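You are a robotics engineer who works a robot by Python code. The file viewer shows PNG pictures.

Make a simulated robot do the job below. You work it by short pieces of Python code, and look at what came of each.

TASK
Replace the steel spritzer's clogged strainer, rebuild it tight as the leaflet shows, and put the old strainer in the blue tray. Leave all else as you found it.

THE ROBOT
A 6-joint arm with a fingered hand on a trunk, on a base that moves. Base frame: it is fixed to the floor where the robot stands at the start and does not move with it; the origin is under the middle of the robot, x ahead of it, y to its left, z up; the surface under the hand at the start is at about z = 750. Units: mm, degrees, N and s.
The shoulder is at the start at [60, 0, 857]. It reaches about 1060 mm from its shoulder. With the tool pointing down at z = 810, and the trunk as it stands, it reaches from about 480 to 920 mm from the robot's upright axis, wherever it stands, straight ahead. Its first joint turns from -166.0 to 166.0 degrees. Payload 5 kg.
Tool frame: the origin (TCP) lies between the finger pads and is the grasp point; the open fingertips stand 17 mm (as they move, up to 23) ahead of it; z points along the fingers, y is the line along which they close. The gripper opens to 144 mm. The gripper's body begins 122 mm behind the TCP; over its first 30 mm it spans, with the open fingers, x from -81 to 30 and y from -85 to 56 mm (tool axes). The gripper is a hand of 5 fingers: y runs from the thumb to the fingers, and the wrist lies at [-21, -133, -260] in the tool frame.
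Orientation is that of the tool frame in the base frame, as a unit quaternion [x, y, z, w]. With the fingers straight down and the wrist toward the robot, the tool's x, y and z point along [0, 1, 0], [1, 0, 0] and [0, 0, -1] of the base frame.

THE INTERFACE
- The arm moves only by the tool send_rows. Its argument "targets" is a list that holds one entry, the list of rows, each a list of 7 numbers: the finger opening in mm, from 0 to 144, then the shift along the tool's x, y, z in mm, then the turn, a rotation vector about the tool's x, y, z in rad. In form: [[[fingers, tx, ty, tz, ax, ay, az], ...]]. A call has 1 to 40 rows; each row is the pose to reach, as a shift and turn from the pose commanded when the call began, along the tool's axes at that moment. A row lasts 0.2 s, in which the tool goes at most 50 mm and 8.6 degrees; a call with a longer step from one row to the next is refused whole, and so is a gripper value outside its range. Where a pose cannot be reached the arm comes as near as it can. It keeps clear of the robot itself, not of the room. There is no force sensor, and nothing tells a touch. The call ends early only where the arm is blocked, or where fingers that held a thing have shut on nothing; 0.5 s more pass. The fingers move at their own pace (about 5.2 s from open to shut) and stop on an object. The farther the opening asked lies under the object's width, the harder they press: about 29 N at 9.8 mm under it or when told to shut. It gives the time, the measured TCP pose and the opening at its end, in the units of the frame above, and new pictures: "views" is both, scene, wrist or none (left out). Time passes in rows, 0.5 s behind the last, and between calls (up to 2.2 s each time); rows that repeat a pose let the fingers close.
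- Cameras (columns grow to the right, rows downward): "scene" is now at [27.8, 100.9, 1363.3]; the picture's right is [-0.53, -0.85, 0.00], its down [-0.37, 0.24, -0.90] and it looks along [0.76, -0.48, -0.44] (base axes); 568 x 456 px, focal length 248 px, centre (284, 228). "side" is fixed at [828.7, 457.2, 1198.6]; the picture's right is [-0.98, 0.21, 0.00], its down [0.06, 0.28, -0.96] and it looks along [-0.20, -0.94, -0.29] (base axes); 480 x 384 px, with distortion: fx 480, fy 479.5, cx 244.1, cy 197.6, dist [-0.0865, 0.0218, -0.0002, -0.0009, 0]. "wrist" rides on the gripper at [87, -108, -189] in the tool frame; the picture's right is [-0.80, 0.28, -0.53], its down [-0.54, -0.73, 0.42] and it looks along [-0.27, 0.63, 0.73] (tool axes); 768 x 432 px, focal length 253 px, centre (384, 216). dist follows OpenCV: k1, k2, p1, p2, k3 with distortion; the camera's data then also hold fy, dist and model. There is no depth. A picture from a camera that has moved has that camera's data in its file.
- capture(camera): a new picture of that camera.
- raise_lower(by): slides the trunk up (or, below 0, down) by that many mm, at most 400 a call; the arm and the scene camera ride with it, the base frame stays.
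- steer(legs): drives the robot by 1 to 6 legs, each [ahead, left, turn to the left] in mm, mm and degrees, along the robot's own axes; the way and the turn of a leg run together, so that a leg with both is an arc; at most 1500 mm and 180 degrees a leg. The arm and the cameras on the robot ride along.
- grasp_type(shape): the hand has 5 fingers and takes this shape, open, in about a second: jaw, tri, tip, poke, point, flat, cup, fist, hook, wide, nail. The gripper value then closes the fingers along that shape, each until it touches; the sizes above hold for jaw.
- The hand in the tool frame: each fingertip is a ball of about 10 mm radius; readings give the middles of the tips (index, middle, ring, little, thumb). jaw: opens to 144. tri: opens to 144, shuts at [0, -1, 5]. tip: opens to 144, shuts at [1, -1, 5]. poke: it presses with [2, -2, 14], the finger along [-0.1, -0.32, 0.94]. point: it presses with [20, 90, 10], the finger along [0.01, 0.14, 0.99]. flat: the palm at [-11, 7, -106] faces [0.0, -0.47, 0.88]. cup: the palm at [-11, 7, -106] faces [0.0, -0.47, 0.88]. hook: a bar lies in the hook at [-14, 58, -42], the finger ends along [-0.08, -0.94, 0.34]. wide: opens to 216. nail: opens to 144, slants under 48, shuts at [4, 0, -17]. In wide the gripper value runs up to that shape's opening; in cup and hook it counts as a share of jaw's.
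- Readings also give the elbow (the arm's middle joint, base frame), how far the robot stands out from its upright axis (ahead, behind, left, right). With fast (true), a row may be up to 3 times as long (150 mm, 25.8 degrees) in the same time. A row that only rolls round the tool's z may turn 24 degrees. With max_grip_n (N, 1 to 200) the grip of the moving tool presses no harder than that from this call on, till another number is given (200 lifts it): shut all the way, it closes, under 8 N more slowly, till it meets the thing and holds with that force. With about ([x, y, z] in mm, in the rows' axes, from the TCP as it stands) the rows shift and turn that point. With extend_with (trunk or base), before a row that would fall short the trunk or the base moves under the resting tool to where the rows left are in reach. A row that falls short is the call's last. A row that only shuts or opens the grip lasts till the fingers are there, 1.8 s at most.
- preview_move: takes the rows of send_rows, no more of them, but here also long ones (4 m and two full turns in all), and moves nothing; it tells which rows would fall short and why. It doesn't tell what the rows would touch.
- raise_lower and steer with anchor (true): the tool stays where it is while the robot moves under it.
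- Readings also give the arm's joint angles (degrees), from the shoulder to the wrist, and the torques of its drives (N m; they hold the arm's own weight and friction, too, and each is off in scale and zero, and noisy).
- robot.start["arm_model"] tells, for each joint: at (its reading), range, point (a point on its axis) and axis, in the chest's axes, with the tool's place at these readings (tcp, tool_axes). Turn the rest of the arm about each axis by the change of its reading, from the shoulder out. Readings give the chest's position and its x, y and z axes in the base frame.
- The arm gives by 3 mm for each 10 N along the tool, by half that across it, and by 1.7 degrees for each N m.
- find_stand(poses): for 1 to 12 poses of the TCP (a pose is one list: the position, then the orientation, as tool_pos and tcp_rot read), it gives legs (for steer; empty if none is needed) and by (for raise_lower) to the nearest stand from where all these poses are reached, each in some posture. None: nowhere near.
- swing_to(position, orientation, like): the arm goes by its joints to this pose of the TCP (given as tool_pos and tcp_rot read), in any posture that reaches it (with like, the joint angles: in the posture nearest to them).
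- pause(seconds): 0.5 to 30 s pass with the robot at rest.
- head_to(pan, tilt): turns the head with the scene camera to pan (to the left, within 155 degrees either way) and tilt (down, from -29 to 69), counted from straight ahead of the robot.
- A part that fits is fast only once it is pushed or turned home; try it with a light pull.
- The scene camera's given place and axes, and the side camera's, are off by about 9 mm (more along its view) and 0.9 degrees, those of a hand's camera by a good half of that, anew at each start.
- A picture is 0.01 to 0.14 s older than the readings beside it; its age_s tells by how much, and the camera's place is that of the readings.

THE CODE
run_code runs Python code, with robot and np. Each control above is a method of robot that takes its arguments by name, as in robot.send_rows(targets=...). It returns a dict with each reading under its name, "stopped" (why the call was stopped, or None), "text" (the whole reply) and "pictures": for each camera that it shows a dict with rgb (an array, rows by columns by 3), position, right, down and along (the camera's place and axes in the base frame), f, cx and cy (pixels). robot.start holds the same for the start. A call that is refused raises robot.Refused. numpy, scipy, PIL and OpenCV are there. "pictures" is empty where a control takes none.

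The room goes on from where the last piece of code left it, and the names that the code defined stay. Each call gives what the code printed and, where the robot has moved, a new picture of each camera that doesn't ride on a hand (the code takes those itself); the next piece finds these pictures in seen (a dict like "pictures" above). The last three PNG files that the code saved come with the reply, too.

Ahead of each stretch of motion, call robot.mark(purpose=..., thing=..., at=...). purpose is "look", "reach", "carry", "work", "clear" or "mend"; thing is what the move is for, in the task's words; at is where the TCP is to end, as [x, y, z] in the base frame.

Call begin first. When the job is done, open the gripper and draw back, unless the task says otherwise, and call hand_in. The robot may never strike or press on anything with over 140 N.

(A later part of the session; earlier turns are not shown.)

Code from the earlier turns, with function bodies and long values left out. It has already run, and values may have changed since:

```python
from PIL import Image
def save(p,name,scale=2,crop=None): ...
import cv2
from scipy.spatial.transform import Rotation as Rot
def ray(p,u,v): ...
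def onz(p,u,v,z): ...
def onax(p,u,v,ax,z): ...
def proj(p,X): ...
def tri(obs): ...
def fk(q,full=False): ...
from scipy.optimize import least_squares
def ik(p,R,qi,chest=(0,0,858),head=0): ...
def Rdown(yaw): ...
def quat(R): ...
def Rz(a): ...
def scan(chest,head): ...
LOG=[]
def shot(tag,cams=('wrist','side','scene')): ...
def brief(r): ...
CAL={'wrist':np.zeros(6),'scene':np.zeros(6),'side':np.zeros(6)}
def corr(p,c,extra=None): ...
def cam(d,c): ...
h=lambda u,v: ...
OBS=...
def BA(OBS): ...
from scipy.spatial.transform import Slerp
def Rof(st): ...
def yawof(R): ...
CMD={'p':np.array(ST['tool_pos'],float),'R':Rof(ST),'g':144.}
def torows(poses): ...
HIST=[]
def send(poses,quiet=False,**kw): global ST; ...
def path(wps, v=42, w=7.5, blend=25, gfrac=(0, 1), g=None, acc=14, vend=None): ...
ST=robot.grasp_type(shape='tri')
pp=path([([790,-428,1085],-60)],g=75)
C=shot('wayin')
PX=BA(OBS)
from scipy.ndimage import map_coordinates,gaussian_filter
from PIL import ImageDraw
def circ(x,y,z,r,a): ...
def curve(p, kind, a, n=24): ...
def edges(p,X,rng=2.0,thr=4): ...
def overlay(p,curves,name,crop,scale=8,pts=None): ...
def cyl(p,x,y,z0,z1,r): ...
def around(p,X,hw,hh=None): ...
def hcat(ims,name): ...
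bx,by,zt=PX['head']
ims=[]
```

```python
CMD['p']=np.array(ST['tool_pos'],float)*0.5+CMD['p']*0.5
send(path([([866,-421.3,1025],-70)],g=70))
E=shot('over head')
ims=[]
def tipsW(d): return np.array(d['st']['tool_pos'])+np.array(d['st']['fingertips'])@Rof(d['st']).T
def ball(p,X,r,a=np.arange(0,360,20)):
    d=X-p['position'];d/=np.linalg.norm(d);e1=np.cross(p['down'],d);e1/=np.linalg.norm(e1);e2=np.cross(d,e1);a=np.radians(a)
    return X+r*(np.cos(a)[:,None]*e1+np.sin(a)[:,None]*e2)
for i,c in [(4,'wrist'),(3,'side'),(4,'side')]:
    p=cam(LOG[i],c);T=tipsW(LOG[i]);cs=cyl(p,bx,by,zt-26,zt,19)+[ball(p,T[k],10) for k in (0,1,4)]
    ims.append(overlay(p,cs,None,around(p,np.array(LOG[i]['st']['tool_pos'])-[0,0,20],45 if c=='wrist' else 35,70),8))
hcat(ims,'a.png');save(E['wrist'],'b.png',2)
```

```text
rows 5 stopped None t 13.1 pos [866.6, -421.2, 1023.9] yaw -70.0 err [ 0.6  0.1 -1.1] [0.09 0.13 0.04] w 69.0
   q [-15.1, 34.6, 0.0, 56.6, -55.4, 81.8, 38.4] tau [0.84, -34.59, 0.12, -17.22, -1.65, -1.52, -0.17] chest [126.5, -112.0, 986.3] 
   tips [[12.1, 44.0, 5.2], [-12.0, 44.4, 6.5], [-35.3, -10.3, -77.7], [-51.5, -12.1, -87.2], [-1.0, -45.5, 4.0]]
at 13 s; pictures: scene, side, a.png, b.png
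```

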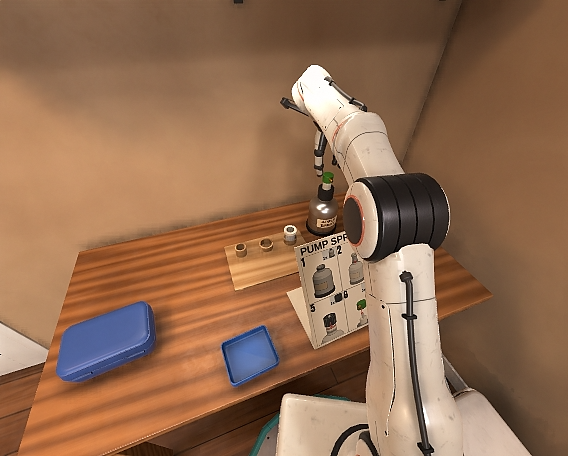

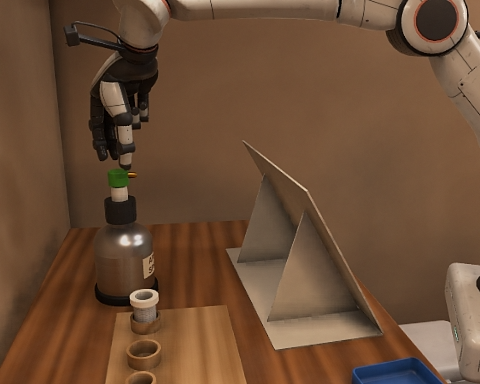

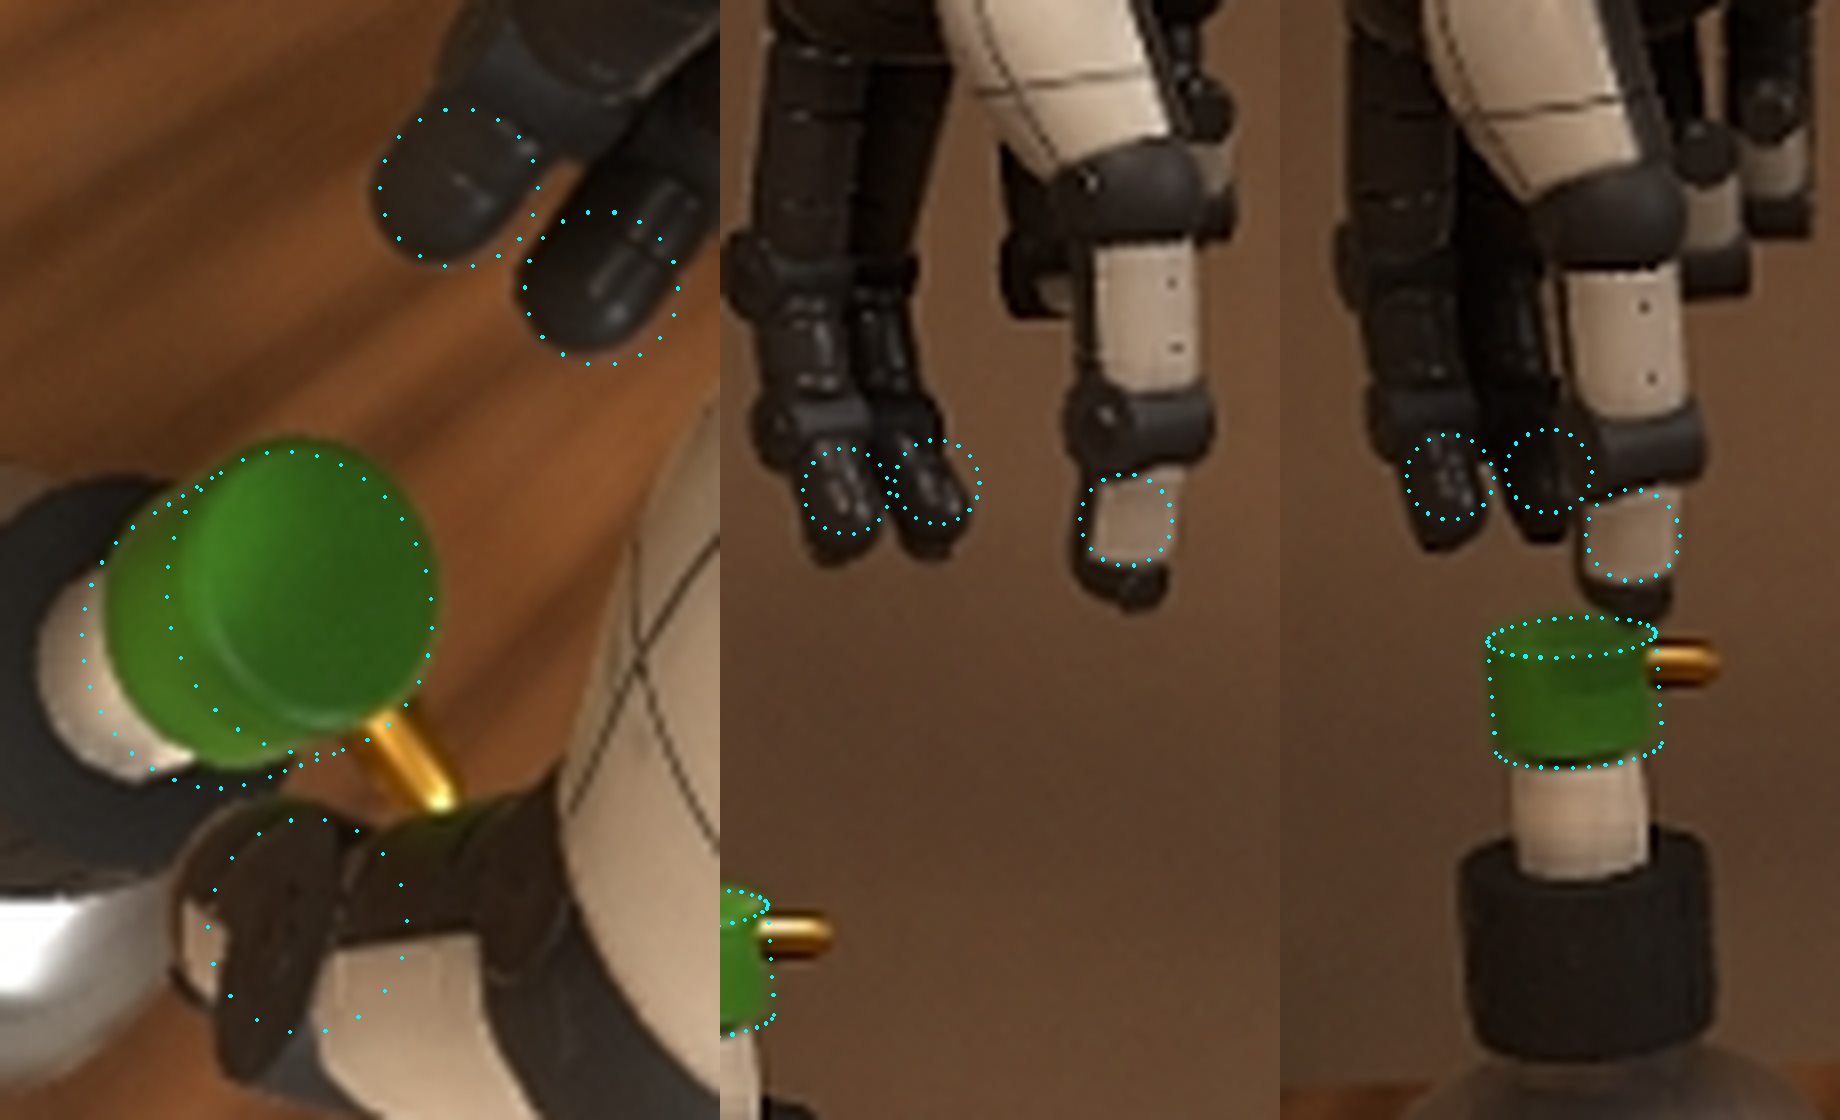

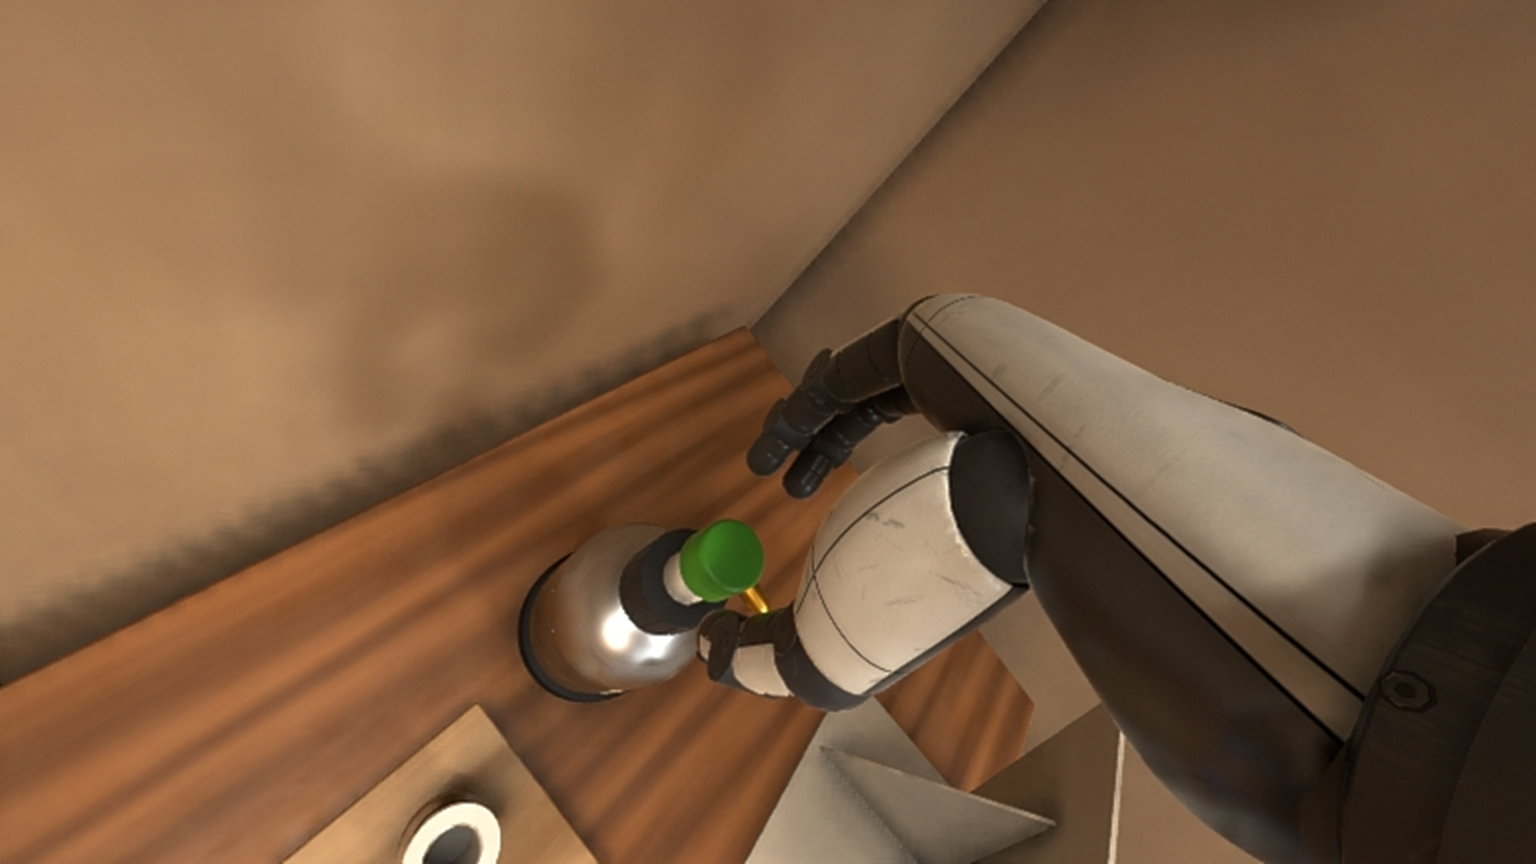

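```python
G=dict(bx=866.5,by=-422.5,hz1=987.,hz0=961.,hr=18.5,cr=28.5,cz1=934.,cz0=894.,br=61.,tz=745.,pr=15.,
       nx=833.8,ny=-265.,nz=811.,nr=22.5,nri=13.,mx=839.6,my=-170.3,mz=772.,mri=20.,tx=845.5,ty=-75.8,tlz=788.6,tri=15.5,bz=751.,tipz=17.)
for n in ('bBL','bBR','bFL','bFR'): G[n+'x'],G[n+'y']=PX[n][:2]
for n in ('lTL','lTR','sBL','sFL','tBL','tBR','tFR'): G[n+'x'],G[n+'y'],G[n+'z']=PX[n]
def PTS(g,n):
    if n=='head': return [g['bx'],g['by'],g['hz1']]
    if n=='new': return [g['nx'],g['ny'],g['nz']]
    if n=='mid': return [g['mx'],g['my'],g['mz']]
    if n=='tall': return [g['tx'],g['ty'],g['tlz']]
    if n[0]=='b': return [g[n+'x'],g[n+'y'],g['bz']]
    return [g[n+'x'],g[n+'y'],g[n+'z']]
FE={'hfar':('far',lambda g:(g['bx'],g['by'],g['hz1']-1,g['hr'])),
 'hnear':('near',lambda g:(g['bx'],g['by'],g['hz0']+1,g['hr'])),
 'hl':('left',lambda g:(g['bx'],g['by'],g['hz0'],g['hz1'],g['hr'])),
 'hr':('right',lambda g:(g['bx'],g['by'],g['hz0'],g['hz1']-12,g['hr'])),
 'cl':('left',lambda g:(g['bx'],g['by'],g['cz0']+3,g['cz1']-3,g['cr'])),
 'cr':('right',lambda g:(g['bx'],g['by'],g['cz0']+3,g['cz1']-3,g['cr'])),
 'cnear':('near',lambda g:(g['bx'],g['by'],g['cz0']+1,g['cr'])),
 'pnear':('near',lambda g:(g['bx'],g['by'],g['cz1'],g['pr'])),
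 'pl':('left',lambda g:(g['bx'],g['by'],g['cz1']+2,g['hz0']-4,g['pr'])),
 'pr':('right',lambda g:(g['bx'],g['by'],g['cz1']+2,g['hz0']-4,g['pr'])),
 'base':('near',lambda g:(g['bx'],g['by'],g['tz']+1,g['br'])),
 'baseL':('arc',lambda g:(g['bx'],g['by'],g['tz']+1,g['br'],-80,-5)),
 'nout':('full',lambda g:(g['nx'],g['ny'],g['nz'],g['nr'])),
 'nfar':('far',lambda g:(g['nx'],g['ny'],g['nz'],g['nr'])),
 'nin':('full',lambda g:(g['nx'],g['ny'],g['nz'],g['nri'])),
 'min':('full',lambda g:(g['mx'],g['my'],g['mz'],g['mri'])),
 'tin':('full',lambda g:(g['tx'],g['ty'],g['tlz'],g['tri'])),
 'bR':('line',lambda g:PTS(g,'bBR')+PTS(g,'bFR')),
 'bB':('line',lambda g:PTS(g,'bBL')+PTS(g,'bBR')),
 'bF':('line',lambda g:PTS(g,'bFL')+PTS(g,'bFR')),
 'bL':('line',lambda g:PTS(g,'bFL')+PTS(g,'bBL')),
 'lT':('line',lambda g:PTS(g,'lTL')+PTS(g,'lTR')),
}
EO=[(0,'wrist','tin bL'),(1,'wrist','tin min nin bL'),(2,'wrist','hfar hl hnear cl cr cnear pnear base nfar nin min tin bR bB bF'),
(3,'wrist','hfar hl hnear cl cnear pnear base nout nin min bR bB'),(4,'wrist','hfar hl hnear cl cnear pnear base nout nin bR bB'),
(2,'side','hfar hl hr hnear cl cr cnear pnear pl pr baseL nfar nin min bB bF bR'),(2,'scene','hfar hl cl cr nin nfar bL bF bB')]
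# fingertip ends in the side pictures: (log, finger, u, v)
def cropxy(i):
    p=cam(LOG[i],'side');return np.array(around(p,np.array(LOG[i]['st']['tool_pos'])-[0,0,20],35,70)[:2])
c3,c4=cropxy(3),cropxy(4)
TIPO=[(3,0,c3+np.array([838-720,565])/8),(3,1,c3+np.array([930-720,558])/8),(3,4,c3+np.array([1120-720,607])/8),(4,0,c4+np.array([1446-1280,550])/8),(4,1,c4+np.array([1542-1280,542])/8),(4,4,c4+np.array([1625-1280,622])/8)]
EXT={}
def EBA(iters=(2.5,1.5,1.2),sp=.5,sr=.08):
    keys=list(G);cs=['wrist','scene','side'];sig={'wrist':[3,3,4,.4,.4,.4],'scene':[6,6,9,.7,.7,.7],'side':[6,6,9,.7,.7,.7]}
    views=sorted({(i,c) for i,c,_ in EO+OBS if c!='side'})
    for v in views: EXT.setdefault(v,np.zeros(6))
    def unpack(x):
        g=dict(zip(keys,x[18:18+len(keys)]));cal={c:x[6*k:6*k+6] for k,c in enumerate(cs)}
        ex=dict(zip(views,x[18+len(keys):].reshape(-1,6)))
        ps={v:corr(LOG[v[0]][v[1]],cal[v[1]],ex[v]) for v in views};sd=corr(LOG[0]['side'],cal['side'])
        return g,cal,ex,(lambda i,c:dict(sd,rgb=LOG[i]['side']['rgb']) if c=='side' else ps[(i,c)])
    x=np.r_[np.concatenate([CAL[c] for c in cs]),[G[k] for k in keys],np.concatenate([EXT[v] for v in views])];x00=x.copy()
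    for rng in iters:
        g,cal,ex,pc=unpack(x);M=[]
        for i,c,fs in EO:
            for fn in fs.split():
                kind,fa=FE[fn];n=6 if kind in('left','right') else 20
                e,nn,ok=edges(pc(i,c),curve(pc(i,c),kind,fa(g),n),rng);M.append((i,c,fn,n,e,nn,ok))
        def f(x,rep=False):
            g,cal,ex,pc=unpack(x);r=[]
            for i,c,fn,n,e,nn,ok in M:
                kind,fa=FE[fn];p=pc(i,c);d=((proj(p,curve(p,kind,fa(g),n))-e)*nn).sum(1)[ok];r.append(d/.45)
                if rep and len(d) and np.median(abs(d))>.35: print('  off',i,c,fn,len(d),round(np.median(d),2),round(np.median(abs(d)),2))
            for i,c,o in OBS:
                p=pc(i,c);r.append(((proj(p,[PTS(g,n) for n in o])-np.array(list(o.values())))/.5).ravel())
            for i,k,uv in TIPO:
                st=LOG[i]['st'];t=np.array(st['fingertips'][k]);t[2]=g['tipz']-(1 if k==4 else 0)
                r.append((proj(pc(i,'side'),np.array(st['tool_pos'])+Rof(st)@t)-uv)/.6)
            r.append([(g['tipz']-17)/1.])
            for c in cs: r.append(cal[c]/sig[c])
            for v in views: r.append(ex[v]/np.array([sp]*3+[sr]*3)/(3 if v[1]=='scene' else 1))
            r.append((x-x00)[18:18+len(keys)]/30)
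            return np.concatenate(r)
        s=least_squares(f,x,loss='soft_l1',max_nfev=12);x=s.x
    f(x,True)
    g,cal,ex,pc=unpack(x);sd=np.sqrt(np.diag(np.linalg.inv(s.jac.T@s.jac)))
    G.update(g);CAL.update(cal);EXT.update(ex)
    for k,c in enumerate(cs): print(c,CAL[c],sd[6*k:6*k+6])
    print({k:(round(float(G[k]),1),round(float(sd[18+j]),1)) for j,k in enumerate(keys)})
    for v in views: print(v,EXT[v])
import time;t=time.time();EBA((3,2,1.2));print(time.time()-t)
ims=[]
for i,c in [(4,'wrist'),(3,'wrist'),(4,'side')]:
    p=cam(LOG[i],c);T=tipsW(LOG[i]);cs=cyl(p,G['bx'],G['by'],G['hz0'],G['hz1'],G['hr'])+cyl(p,G['bx'],G['by'],G['cz0'],G['cz1'],G['cr'])+[ball(p,T[k],10) for k in (0,1,4)]
    ims.append(overlay(p,cs,None,around(p,[G['bx'],G['by'],985],45 if c=='wrist' else 35,70),7))
hcat(ims,'a.png')
```

```text
off 2 wrist hl 6 -0.28 0.4
  off 3 wrist hl 6 0.47 0.47
  off 4 wrist hl 6 -0.02 0.5
  off 4 wrist nin 10 0.48 0.48
  off 2 side hnear 20 -0.48 0.51
  off 2 side cl 6 0.46 0.46
  off 2 side pl 6 -0.57 0.57
  off 2 scene hl 6 -0.05 0.5
wrist [ 4.1  -0.17 -4.01 -0.07 -0.38 -0.39] [1.12 1.08 1.83 0.1  0.1  0.12]
scene [-4.84 -4.76 10.98  0.88 -0.75 -0.86] [2.59 3.15 2.67 0.24 0.24 0.22]
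side [-4.13 -8.22 -3.76 -0.49  0.85 -0.09] [2.92 2.38 2.49 0.12 0.17 0.09]
{'bx': (864.6, 0.5), 'by': (-424.1, 1.5), 'hz1': (994.7, 1.4), 'hz0': (967.1, 1.5), 'hr': (18.4, 0.1), 'cr': (28.3, 0.1), 'cz1': (939.6, 1.5), 'cz0': (898.6, 1.5), 'br': (61.5, 0.2), 'tz': (747.6, 1.6), 'pr': (15.6, 0.1), 'nx': (832.1, 0.7), 'ny': (-268.3, 1.6), 'nz': (817.9, 1.5), 'nr': (23.8, 0.1), 'nri': (14.0, 0.1), 'mx': (838.4, 0.9), 'my': (-173.9, 1.7), 'mz': (779.2, 1.6), 'mri': (21.2, 0.1), 'tx': (844.2, 1.3), 'ty': (-79.1, 1.8), 'tlz': (794.9, 1.7), 'tri': (15.3, 0.1), 'bz': (757.7, 1.5), 'tipz': (17.8, 1.3), 'bBLx': (902.0, 1.3), 'bBLy': (-28.0, 1.9), 'bBRx': (882.0, 0.7), 'bBRy': (-325.8, 1.6), 'bFLx': (703.7, 1.3), 'bFLy': (-15.4, 1.6), 'bFRx': (685.0, 0.7), 'bFRy': (-313.0, 1.3), 'lTLx': (593.3, 1.4), 'lTLy': (-166.4, 1.5), 'lTLz': (1014.3, 1.9), 'lTRx': (592.3, 0.8), 'lTRy': (-586.5, 1.3), 'lTRz': (1012.8, 1.7), 'sBLx': (633.5, 1.1), 'sBLy': (-164.3, 1.5), 'sBLz': (754.6, 1.9), 'sFLx': (443.1, 1.2), 'sFLy': (-165.5, 1.3), 'sFLz': (753.9, 1.8), 'tBLx': (1089.2, 8.4), 'tBLy': (466.1, 5.7), 'tBLz': (758.2, 6.6), 'tBRx': (1015.7, 2.1), 'tBRy': (-817.0, 3.2), 'tBRz': (748.8, 2.6), 'tFRx': (362.4, 1.5), 'tFRy': (-780.1, 4.4), 'tFRz': (739.3, 5.2)}
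(0, 'scene') [-0.17 -0.12  0.36  0.03 -0.05 -0.03]
(0, 'wrist') [ 0.14  0.02  0.16  0.    0.05 -0.  ]
(1, 'wrist') [-0.31  0.09 -0.08 -0.01 -0.07  0.03]
(2, 'scene') [-0.07 -0.11 -0.15  0.04 -0.01 -0.03]
(2, 'wrist') [ 0.25 -0.2  -0.58  0.02 -0.06  0.04]
(3, 'wrist') [-0.15 -0.4   0.38  0.03  0.06 -0.03]
(4, 'wrist') [ 0.13  0.62 -0.04 -0.04 -0.01 -0.05]
8.678314685821533
at 13 s; pictures: a.png
```

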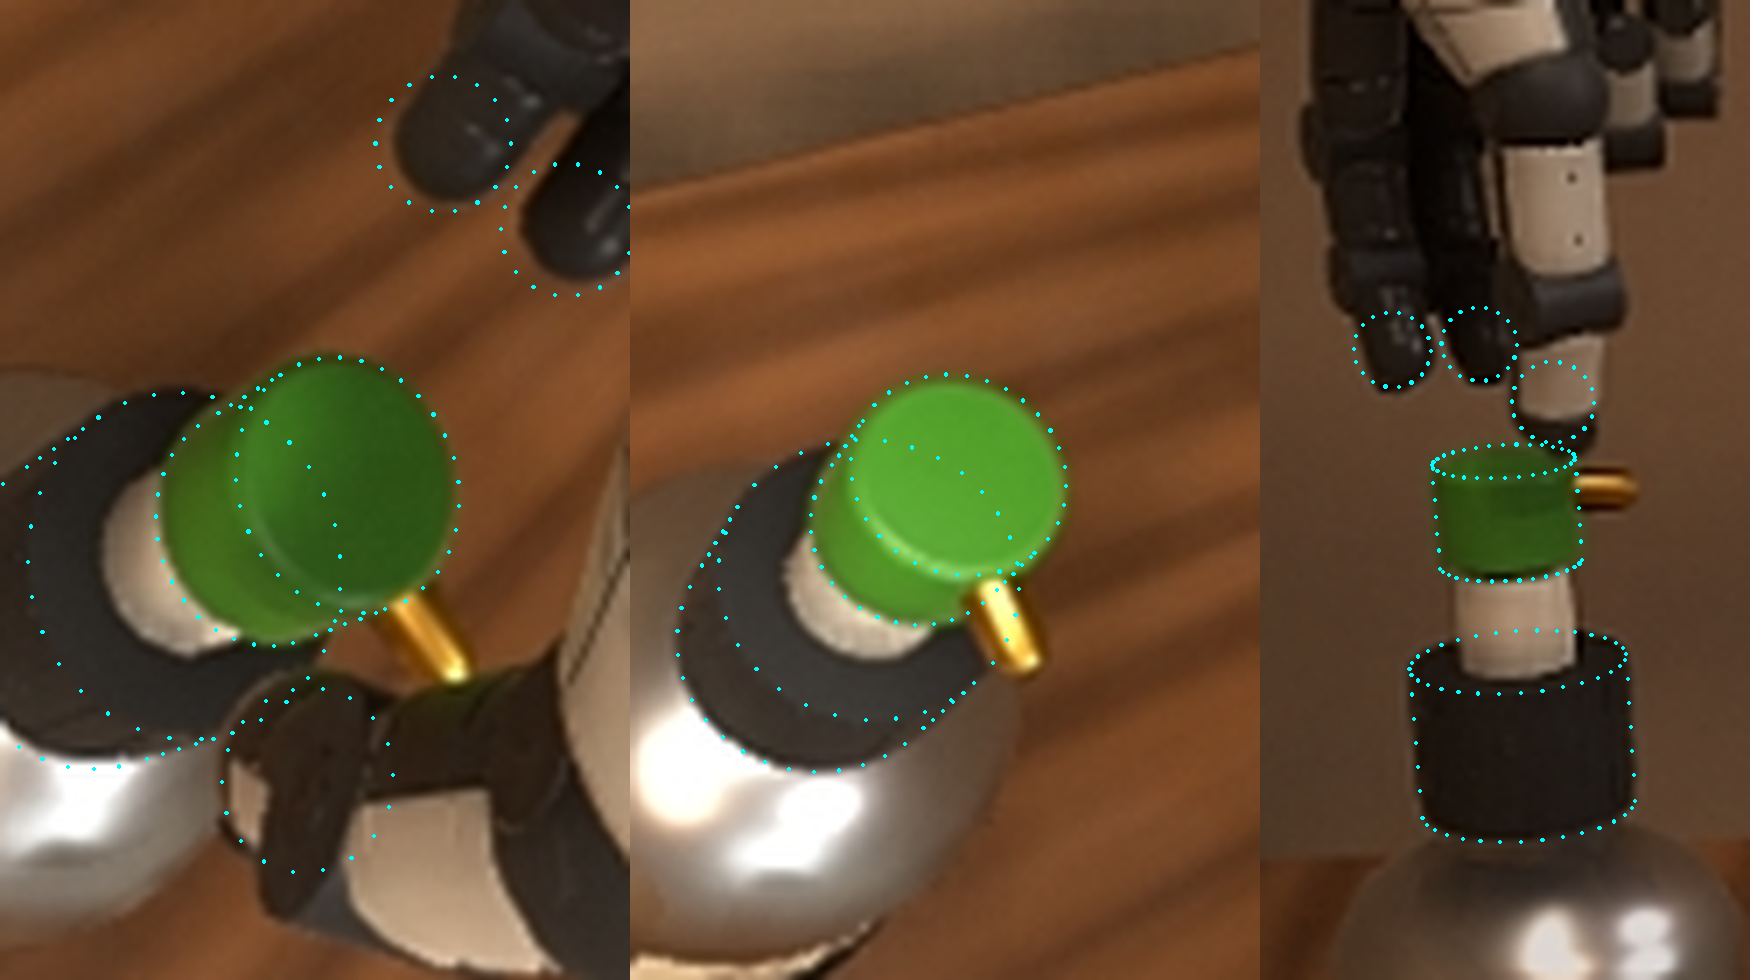

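```python
CMD['p']=CMD['p']+np.array([0.2,0.4,-0.9])
BX=np.array([865.0,-423.3])
def at(xy,z): return np.array([xy[0],xy[1],z],float)
def hold(pp,g,n=1): return pp+[(pp[-1][0],pp[-1][1],g)]*n
def here(g,n=1): return [(CMD['p'].copy(),CMD['R'],g)]*n
robot.mark(purpose='reach',thing='green spray head of the spritzer',at=[865,-423,986])
send(hold(path([(at(BX+[-.2,.5],986),-70)],g=52,v=20,acc=10),0,2),max_grip_n=29)
F=shot('head gripped')
def view(d,X,name='a.png',models=None,hw=(60,45),hh=70,sc=7):
    ims=[]
    for c,w in zip(('wrist','side'),hw):
        p=cam(d,c);cs=[]
        for m in (models or []): cs+=cyl(p,*m)
        ims.append(overlay(p,cs,None,around(p,X,w,hh),sc))
    hcat(ims,name)
view(F,at(BX,940),models=[(G['bx'],G['by'],G['hz0'],G['hz1'],G['hr']),(G['bx'],G['by'],G['cz0'],G['cz1'],G['cr'])])
```

```text
rows 5 stopped None t 16.1 pos [863.4, -422.5, 988.2] yaw -70.0 err [-1.4  0.3  2.2] [0.   0.   0.04] w 27.9
   q [-14.9, 33.7, 0.0, 63.1, -54.4, 75.5, 43.7] tau [0.43, -33.77, 0.36, -18.63, -1.71, -1.73, -0.25] chest [126.2, -112.0, 986.3] 
   tips [[13.5, 23.4, 6.2], [-13.1, 21.8, 4.6], [-34.7, -9.6, -88.3], [-51.7, -8.9, -96.5], [0.4, -27.0, 3.8]]
at 16 s; pictures: scene, side, a.png
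```

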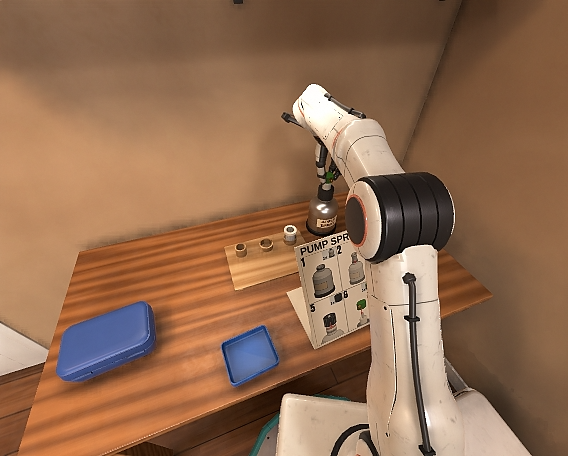

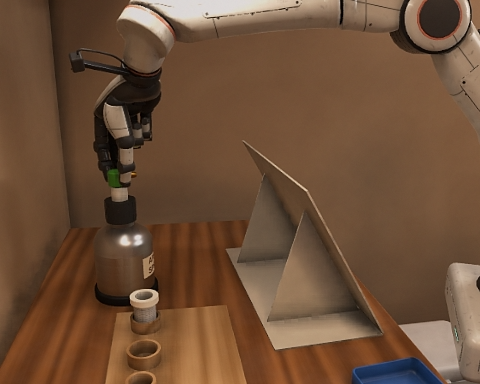

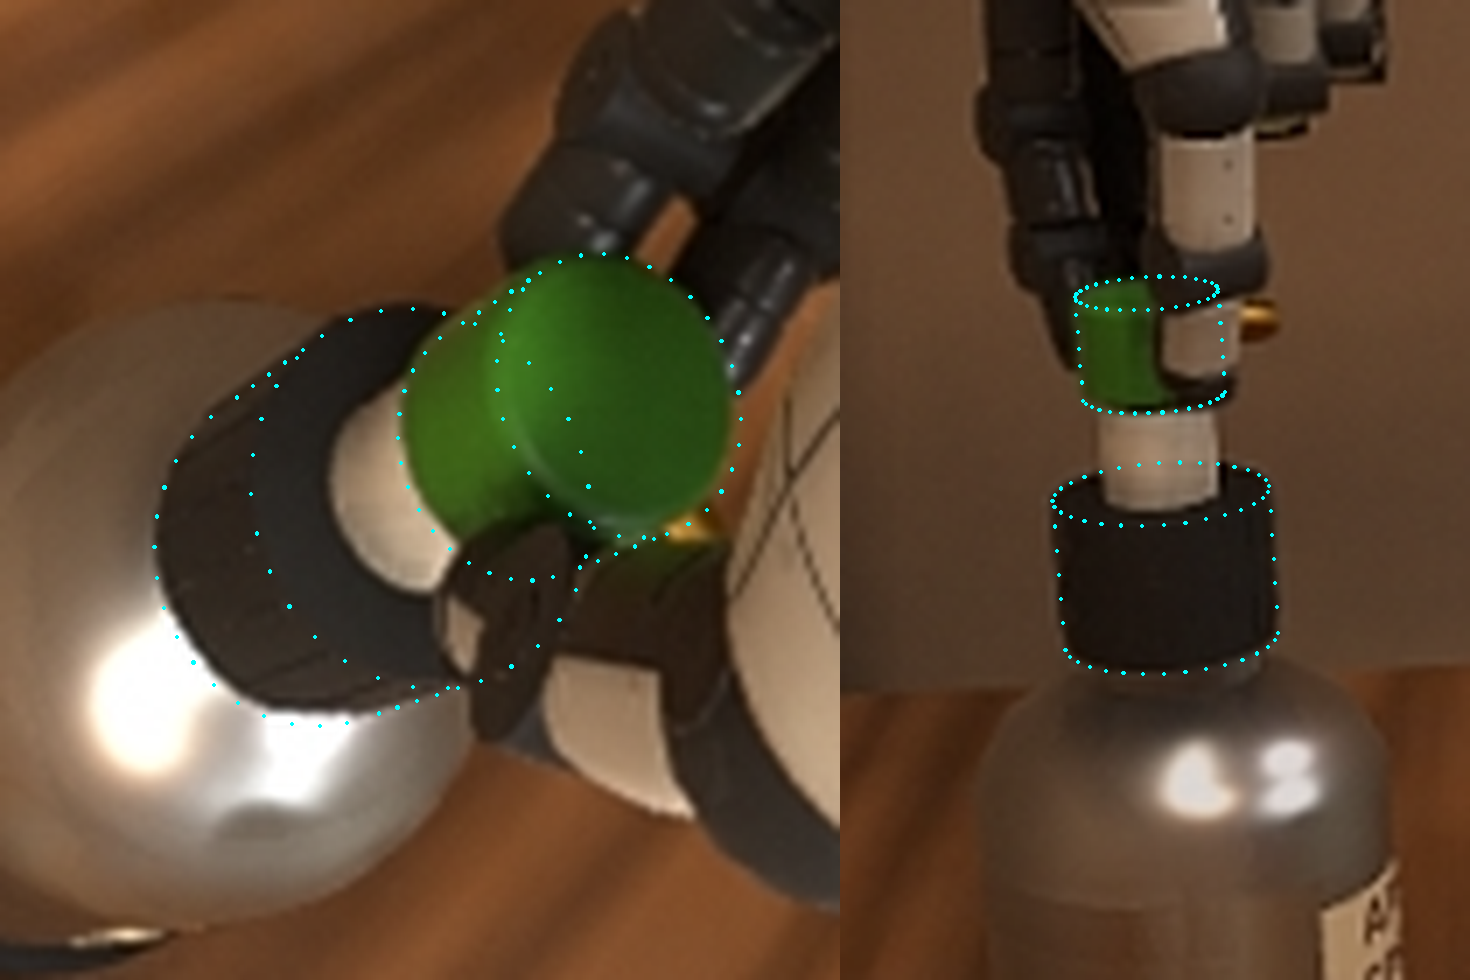

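```python
HEAD_GRIP=(CMD['p'].copy(),-70)
robot.mark(purpose='work',thing='green spray head of the spritzer',at=[865,-423,1002])
send(path([(CMD['p']+[0,0,16],-70)],v=4,acc=4))
F=shot('head pulled')
view(F,at(BX,900),models=[(G['bx'],G['by'],G['hz0'],G['hz1'],G['hr']),(G['bx'],G['by'],G['cz0'],G['cz1'],G['cr'])],hh=85,sc=6)
```

```text
rows 4 stopped None t 17.3 pos [862.2, -423.4, 1004.5] yaw -69.9 err [-2.6 -0.6  2.5] [ 0.02 -0.11  0.15] w 27.4
   q [-14.9, 33.8, 0.0, 60.8, -54.6, 77.7, 41.7] tau [-0.34, -33.42, 0.58, -17.67, -1.78, -1.42, -0.23] chest [126.3, -112.0, 986.3] 
   tips [[13.0, 22.8, 5.0], [-12.2, 21.1, 4.5], [-35.1, -6.2, -93.7], [-51.7, -8.0, -100.5], [-1.3, -27.4, 4.2]]
at 17 s; pictures: scene, side, a.png
```

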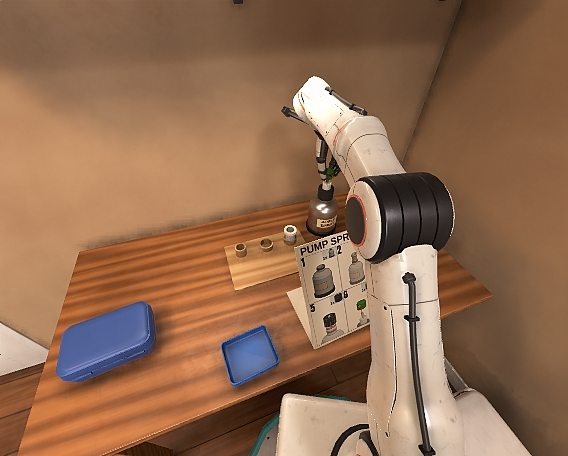

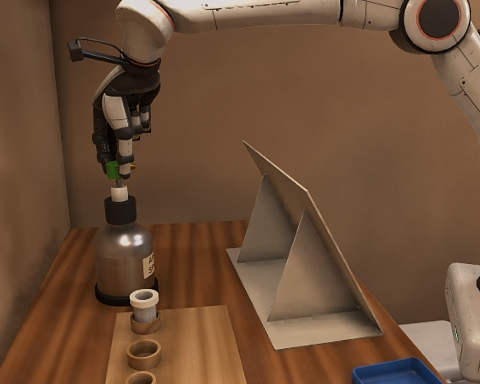

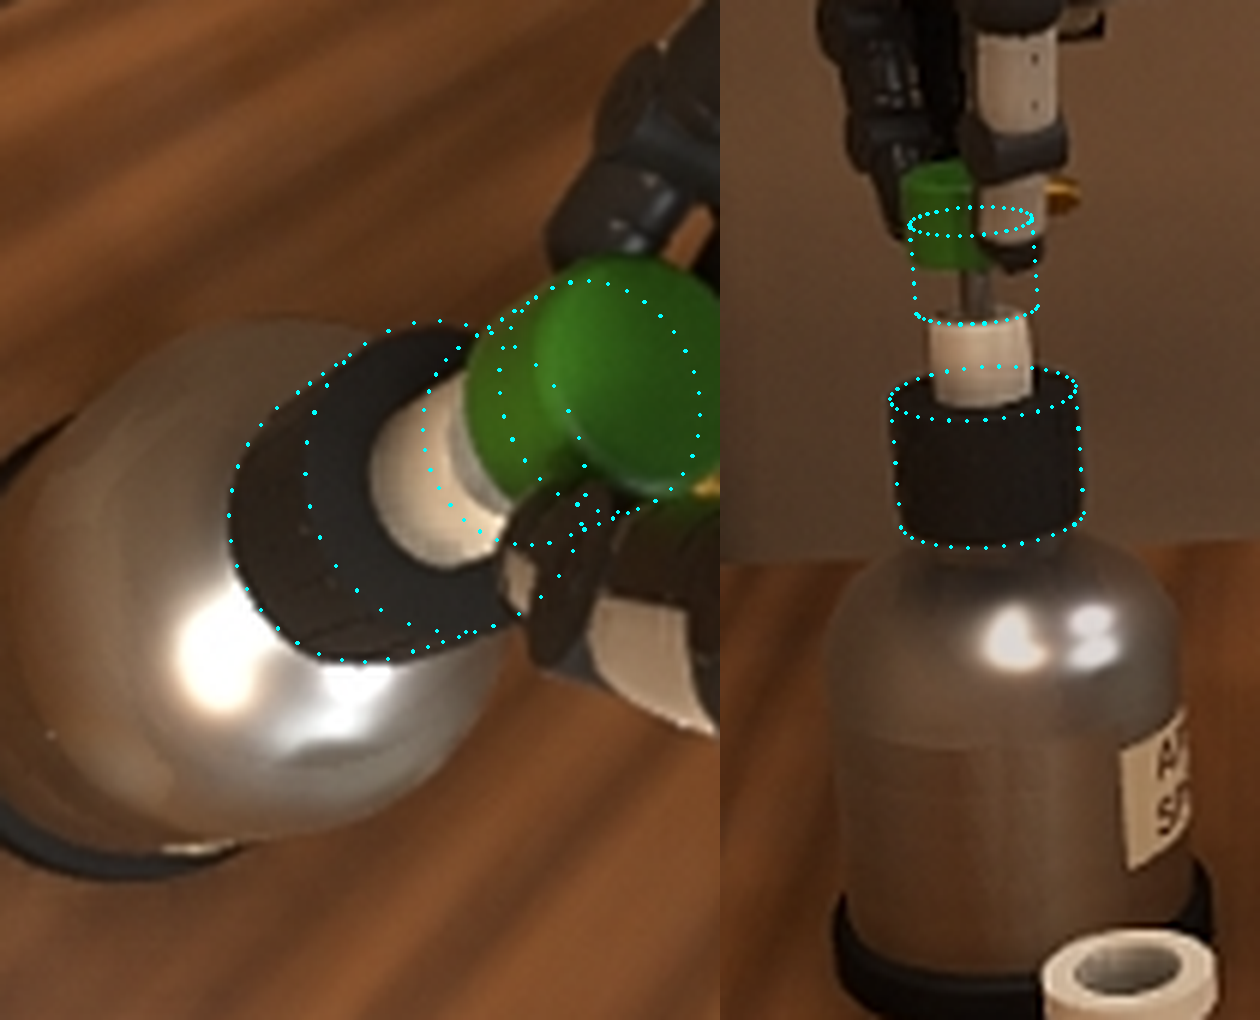

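```python
def shot(tag,cams=('wrist','side','scene')):
    d={c:robot.capture(camera=c)['pictures'][c] for c in cams}
    d['tag']=tag;d['st']=ST;d['cmd']=(CMD['p'].copy(),CMD['R'].copy());LOG.append(d);print('log',len(LOG)-1,tag);return d
def segd(a,b,c,d):
    s=np.linspace(0,1,30)[:,None];A=a*(1-s)+b*s;B=c*(1-s)+d*s
    return np.linalg.norm(A[:,None]-B[None],axis=2).min()
LE=[(np.array([593,-166,1014.]),np.array([592,-587,1014.])),(np.array([593,-166,1014.]),np.array([443,-165,754.])),(np.array([593,-166,1014.]),np.array([633,-164,754.])),(np.array([850,250,1490.]),np.array([810,-1100,1490.]))]
def check(pp):
    q=np.array(ST['joint angles']);ch=np.array(ST['chest position']);hd=ST['robot x, y, heading'][2];worst=(1e9,);emax=0;dq=0;j6=999
    for k,(p,R,g) in enumerate(pp):
        q2,e=ik(p,R,q,ch,hd);dq=max(dq,abs(q2-q).max());q=q2;emax=max(emax,e);j6=min(j6,abs(q[5]));pts=fk(q,True)[2]@Rz(hd).T+ch
        T=lambda v:p+R@np.array(v,float)
        for nm,a,b,r in [('fore',pts[4],pts[5],55),('wrist',pts[5],T([-21,-133,-260]),50),('palm',T([-21,-133,-260]),T([-25,10,-135]),58),('cam',T([-21,-133,-260]),T([95,-115,-200]),28),('thumb',T([0,-60,-150]),T([0,-g/2-12,0]),25),('fing',T([0,40,-110]),T([0,g/2+12,0]),28)]:
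            for j,(c,d) in enumerate(LE):
                dd=segd(a,b,c,d)-r
                if dd<worst[0]: worst=(round(dd),nm,j,k)
    print('clear',worst,'ikerr %.1f maxdq %.0f minj6 %.0f'%(emax,dq,j6),'q',q.round(0));return worst[0]>25 and emax<1
HEAD_XY=np.array([757.,-80])
pp=path([(CMD['p']+[0,0,35],-70),(at(HEAD_XY,850),-70),(at(HEAD_XY,781),-70)],vend=8)
robot.mark(purpose='carry',thing='green spray head of the spritzer',at=[757,-80,776])
if check(pp):
    send(pp);F=shot('head over board')
    save(F['wrist'],'a.png',2)
    p=cam(F,'side');overlay(p,cyl(p,G['bx'],G['by'],G['cz1'],965,15.6)+cyl(p,G['bx'],G['by'],965,985,5),'b.png',around(p,at(BX,950),30,40),12)
```

```text
clear (86, 'palm', 2, 15) ikerr 0.0 maxdq 8 minj6 69 q [-49.  29.   0. 101. -64.  69.  98.]
rows 16 stopped None t 21.0 pos [753.9, -80.6, 782.9] yaw -69.9 err [-3.1 -0.6  1.9] [-0.11 -0.02  0.15] w 26.8
   q [-48.8, 28.5, 0.0, 101.8, -63.7, 68.5, 97.6] tau [0.02, -28.28, -0.02, -13.53, -1.53, 0.58, -0.33] chest [123.9, -109.5, 987.6] 
   tips [[13.0, 22.8, 5.0], [-12.7, 20.0, 4.8], [-35.1, -6.2, -93.7], [-51.7, -8.0, -100.5], [0.1, -26.8, 4.4]]
log 7 head over board
at 21 s; pictures: scene, side, a.png, b.png
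```

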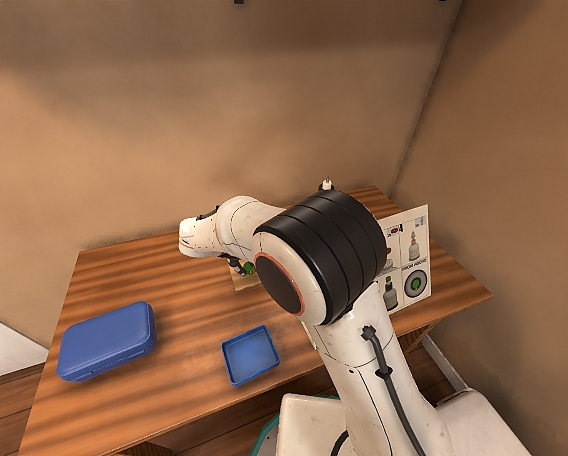

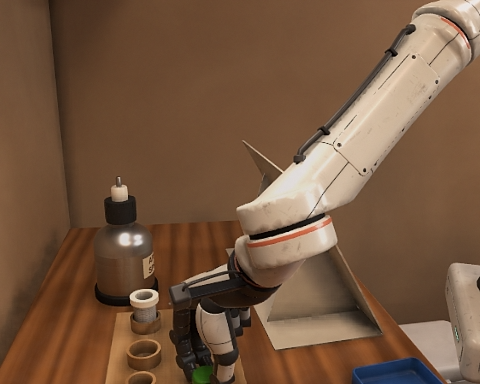

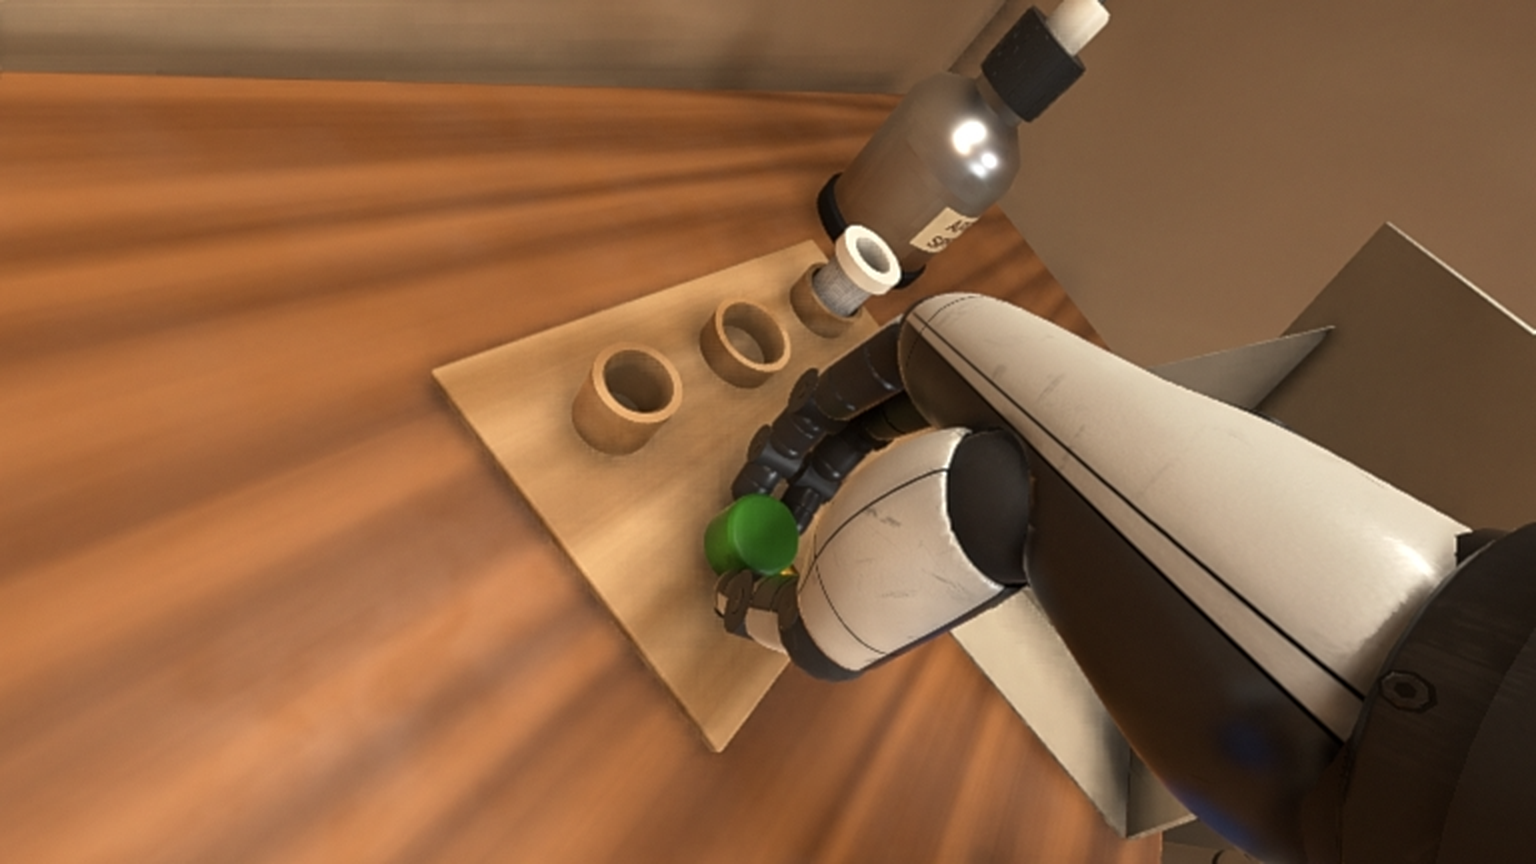

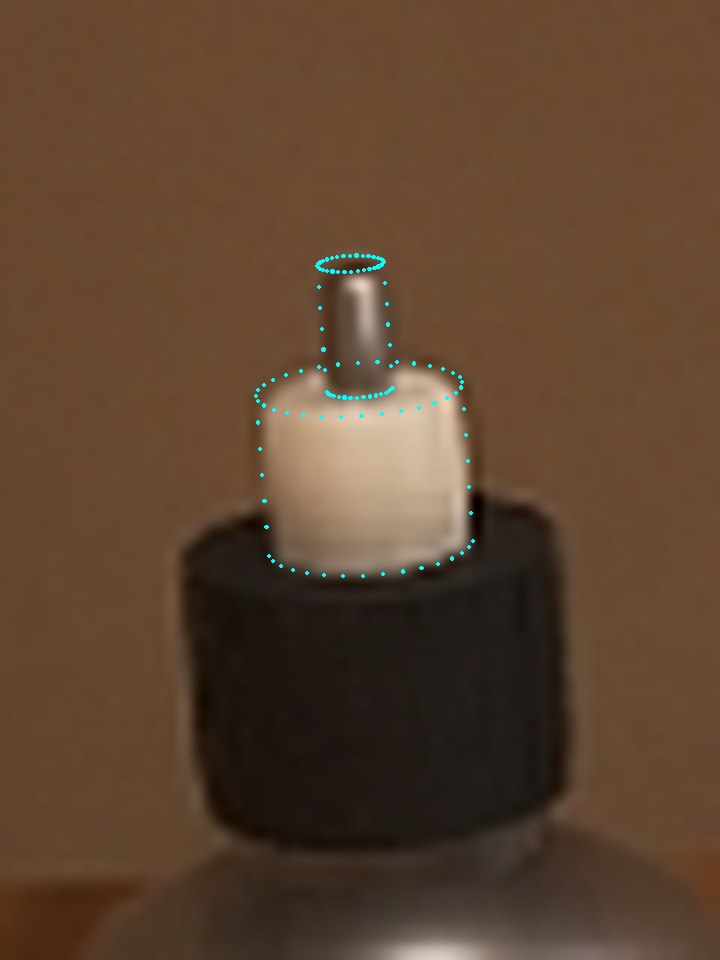

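```python
OBS.append((7,'wrist',dict(bBL=h(432,371),bFL=h(719,751),bBR=h(811,240),lTR=h(1388,222))))
FE['bF2']=('line',lambda g:PTS(g,'bFL')+PTS(g,'bFR')+[.01,.1])
EO+= [(7,'wrist','tin min nin nfar bB bF2 cl cr cnear pnear'),(5,'wrist','hfar cl cnear'),(6,'wrist','cl cnear')]
EBA((2.5,1.5,1.2),sp=.7,sr=.1)
# head in the hand: same place in the picture as when gripped?
def greenc(d):
    im=d['wrist']['rgb'].astype(float);m=(im[...,1]>im[...,0]*1.25)&(im[...,1]>im[...,2]*1.5)&(im[...,1]>40)
    n,l,s,c=cv2.connectedComponentsWithStats(m.astype(np.uint8));k=1+s[1:,4].argmax();return c[k]+.5,s[k]
for i in (5,6,7): print(greenc(LOG[i]))
hcat([overlay(LOG[i]['wrist'],[],None,(340,225,420,315),7) for i in (5,6,7)],'a.png')
```

```text
off 2 wrist hl 6 -0.18 0.36
  off 3 wrist hl 6 0.52 0.52
  off 4 wrist hl 6 0.01 0.5
  off 4 wrist hnear 20 0.15 0.35
  off 4 wrist nin 10 0.5 0.5
  off 2 side hnear 20 -0.55 0.55
  off 2 side cl 6 0.43 0.43
  off 2 side pl 6 -0.57 0.57
  off 2 scene hl 6 -0.41 0.55
wrist [ 4.08  0.21 -5.28 -0.   -0.49 -0.54] [1.01 0.99 1.51 0.09 0.09 0.1 ]
scene [-4.11 -4.37  9.61  0.87 -0.83 -0.95] [2.77 3.24 2.72 0.28 0.27 0.26]
side [-1.41 -8.72 -5.13 -0.5   0.71 -0.18] [2.29 2.14 2.02 0.11 0.14 0.08]
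{'bx': (864.6, 0.5), 'by': (-422.7, 1.1), 'hz1': (995.1, 1.3), 'hz0': (967.4, 1.3), 'hr': (18.4, 0.1), 'cr': (28.4, 0.1), 'cz1': (940.1, 1.3), 'cz0': (898.9, 1.3), 'br': (61.7, 0.2), 'tz': (748.0, 1.4), 'pr': (15.6, 0.1), 'nx': (831.5, 0.6), 'ny': (-266.9, 1.2), 'nz': (818.3, 1.4), 'nr': (23.8, 0.1), 'nri': (14.1, 0.1), 'mx': (837.5, 0.7), 'my': (-172.3, 1.2), 'mz': (779.5, 1.4), 'mri': (21.2, 0.1), 'tx': (843.2, 0.9), 'ty': (-77.5, 1.3), 'tlz': (795.1, 1.4), 'tri': (15.5, 0.1), 'bz': (758.1, 1.4), 'tipz': (17.6, 1.2), 'bBLx': (900.7, 1.0), 'bBLy': (-26.4, 1.4), 'bBRx': (881.6, 0.6), 'bBRy': (-324.2, 1.2), 'bFLx': (702.4, 1.0), 'bFLy': (-14.3, 1.3), 'bFRx': (684.2, 0.7), 'bFRy': (-312.0, 1.0), 'lTLx': (592.4, 1.2), 'lTLy': (-165.5, 1.4), 'lTLz': (1015.0, 1.7), 'lTRx': (592.5, 0.7), 'lTRy': (-586.3, 1.2), 'lTRz': (1013.0, 1.4), 'sBLx': (632.4, 1.0), 'sBLy': (-163.4, 1.3), 'sBLz': (755.2, 1.8), 'sFLx': (442.0, 1.0), 'sFLy': (-165.1, 1.2), 'sFLz': (754.7, 1.6), 'tBLx': (1085.4, 8.4), 'tBLy': (467.6, 5.5), 'tBLz': (759.3, 6.8), 'tBRx': (1016.8, 2.0), 'tBRy': (-815.6, 3.0), 'tBRz': (748.8, 2.6), 'tFRx': (362.9, 1.5), 'tFRy': (-779.6, 4.4), 'tFRz': (740.7, 5.1)}
(0, 'scene') [-0.1  -0.34  0.59  0.06 -0.08 -0.03]
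(0, 'wrist') [0.12 0.06 0.21 0.   0.06 0.  ]
(1, 'wrist') [-0.49  0.16 -0.2  -0.02 -0.04  0.06]
(2, 'scene') [-0.32 -0.1  -0.21  0.04 -0.02 -0.07]
(2, 'wrist') [ 0.56 -0.41 -0.48  0.02 -0.02  0.07]
(3, 'wrist') [-0.26 -0.42  0.41  0.01  0.08 -0.03]
(4, 'wrist') [ 0.1   1.07 -0.05 -0.03 -0.02 -0.05]
(5, 'wrist') [ 0.33  0.92 -1.39 -0.07 -0.    0.01]
(6, 'wrist') [ 0.21 -0.31  0.18  0.04  0.02  0.  ]
(7, 'wrist') [-0.44 -0.41  0.58  0.05 -0.1  -0.11]
(array([377.04, 268.49]), array([ 353,  247,   46,   42, 1401], dtype=int32))
(array([377.18, 268.74]), array([ 353,  247,   46,   43, 1419], dtype=int32))
(array([378.14, 268.04]), array([ 354,  246,   45,   43, 1349], dtype=int32))
at 21 s; pictures: a.png
```

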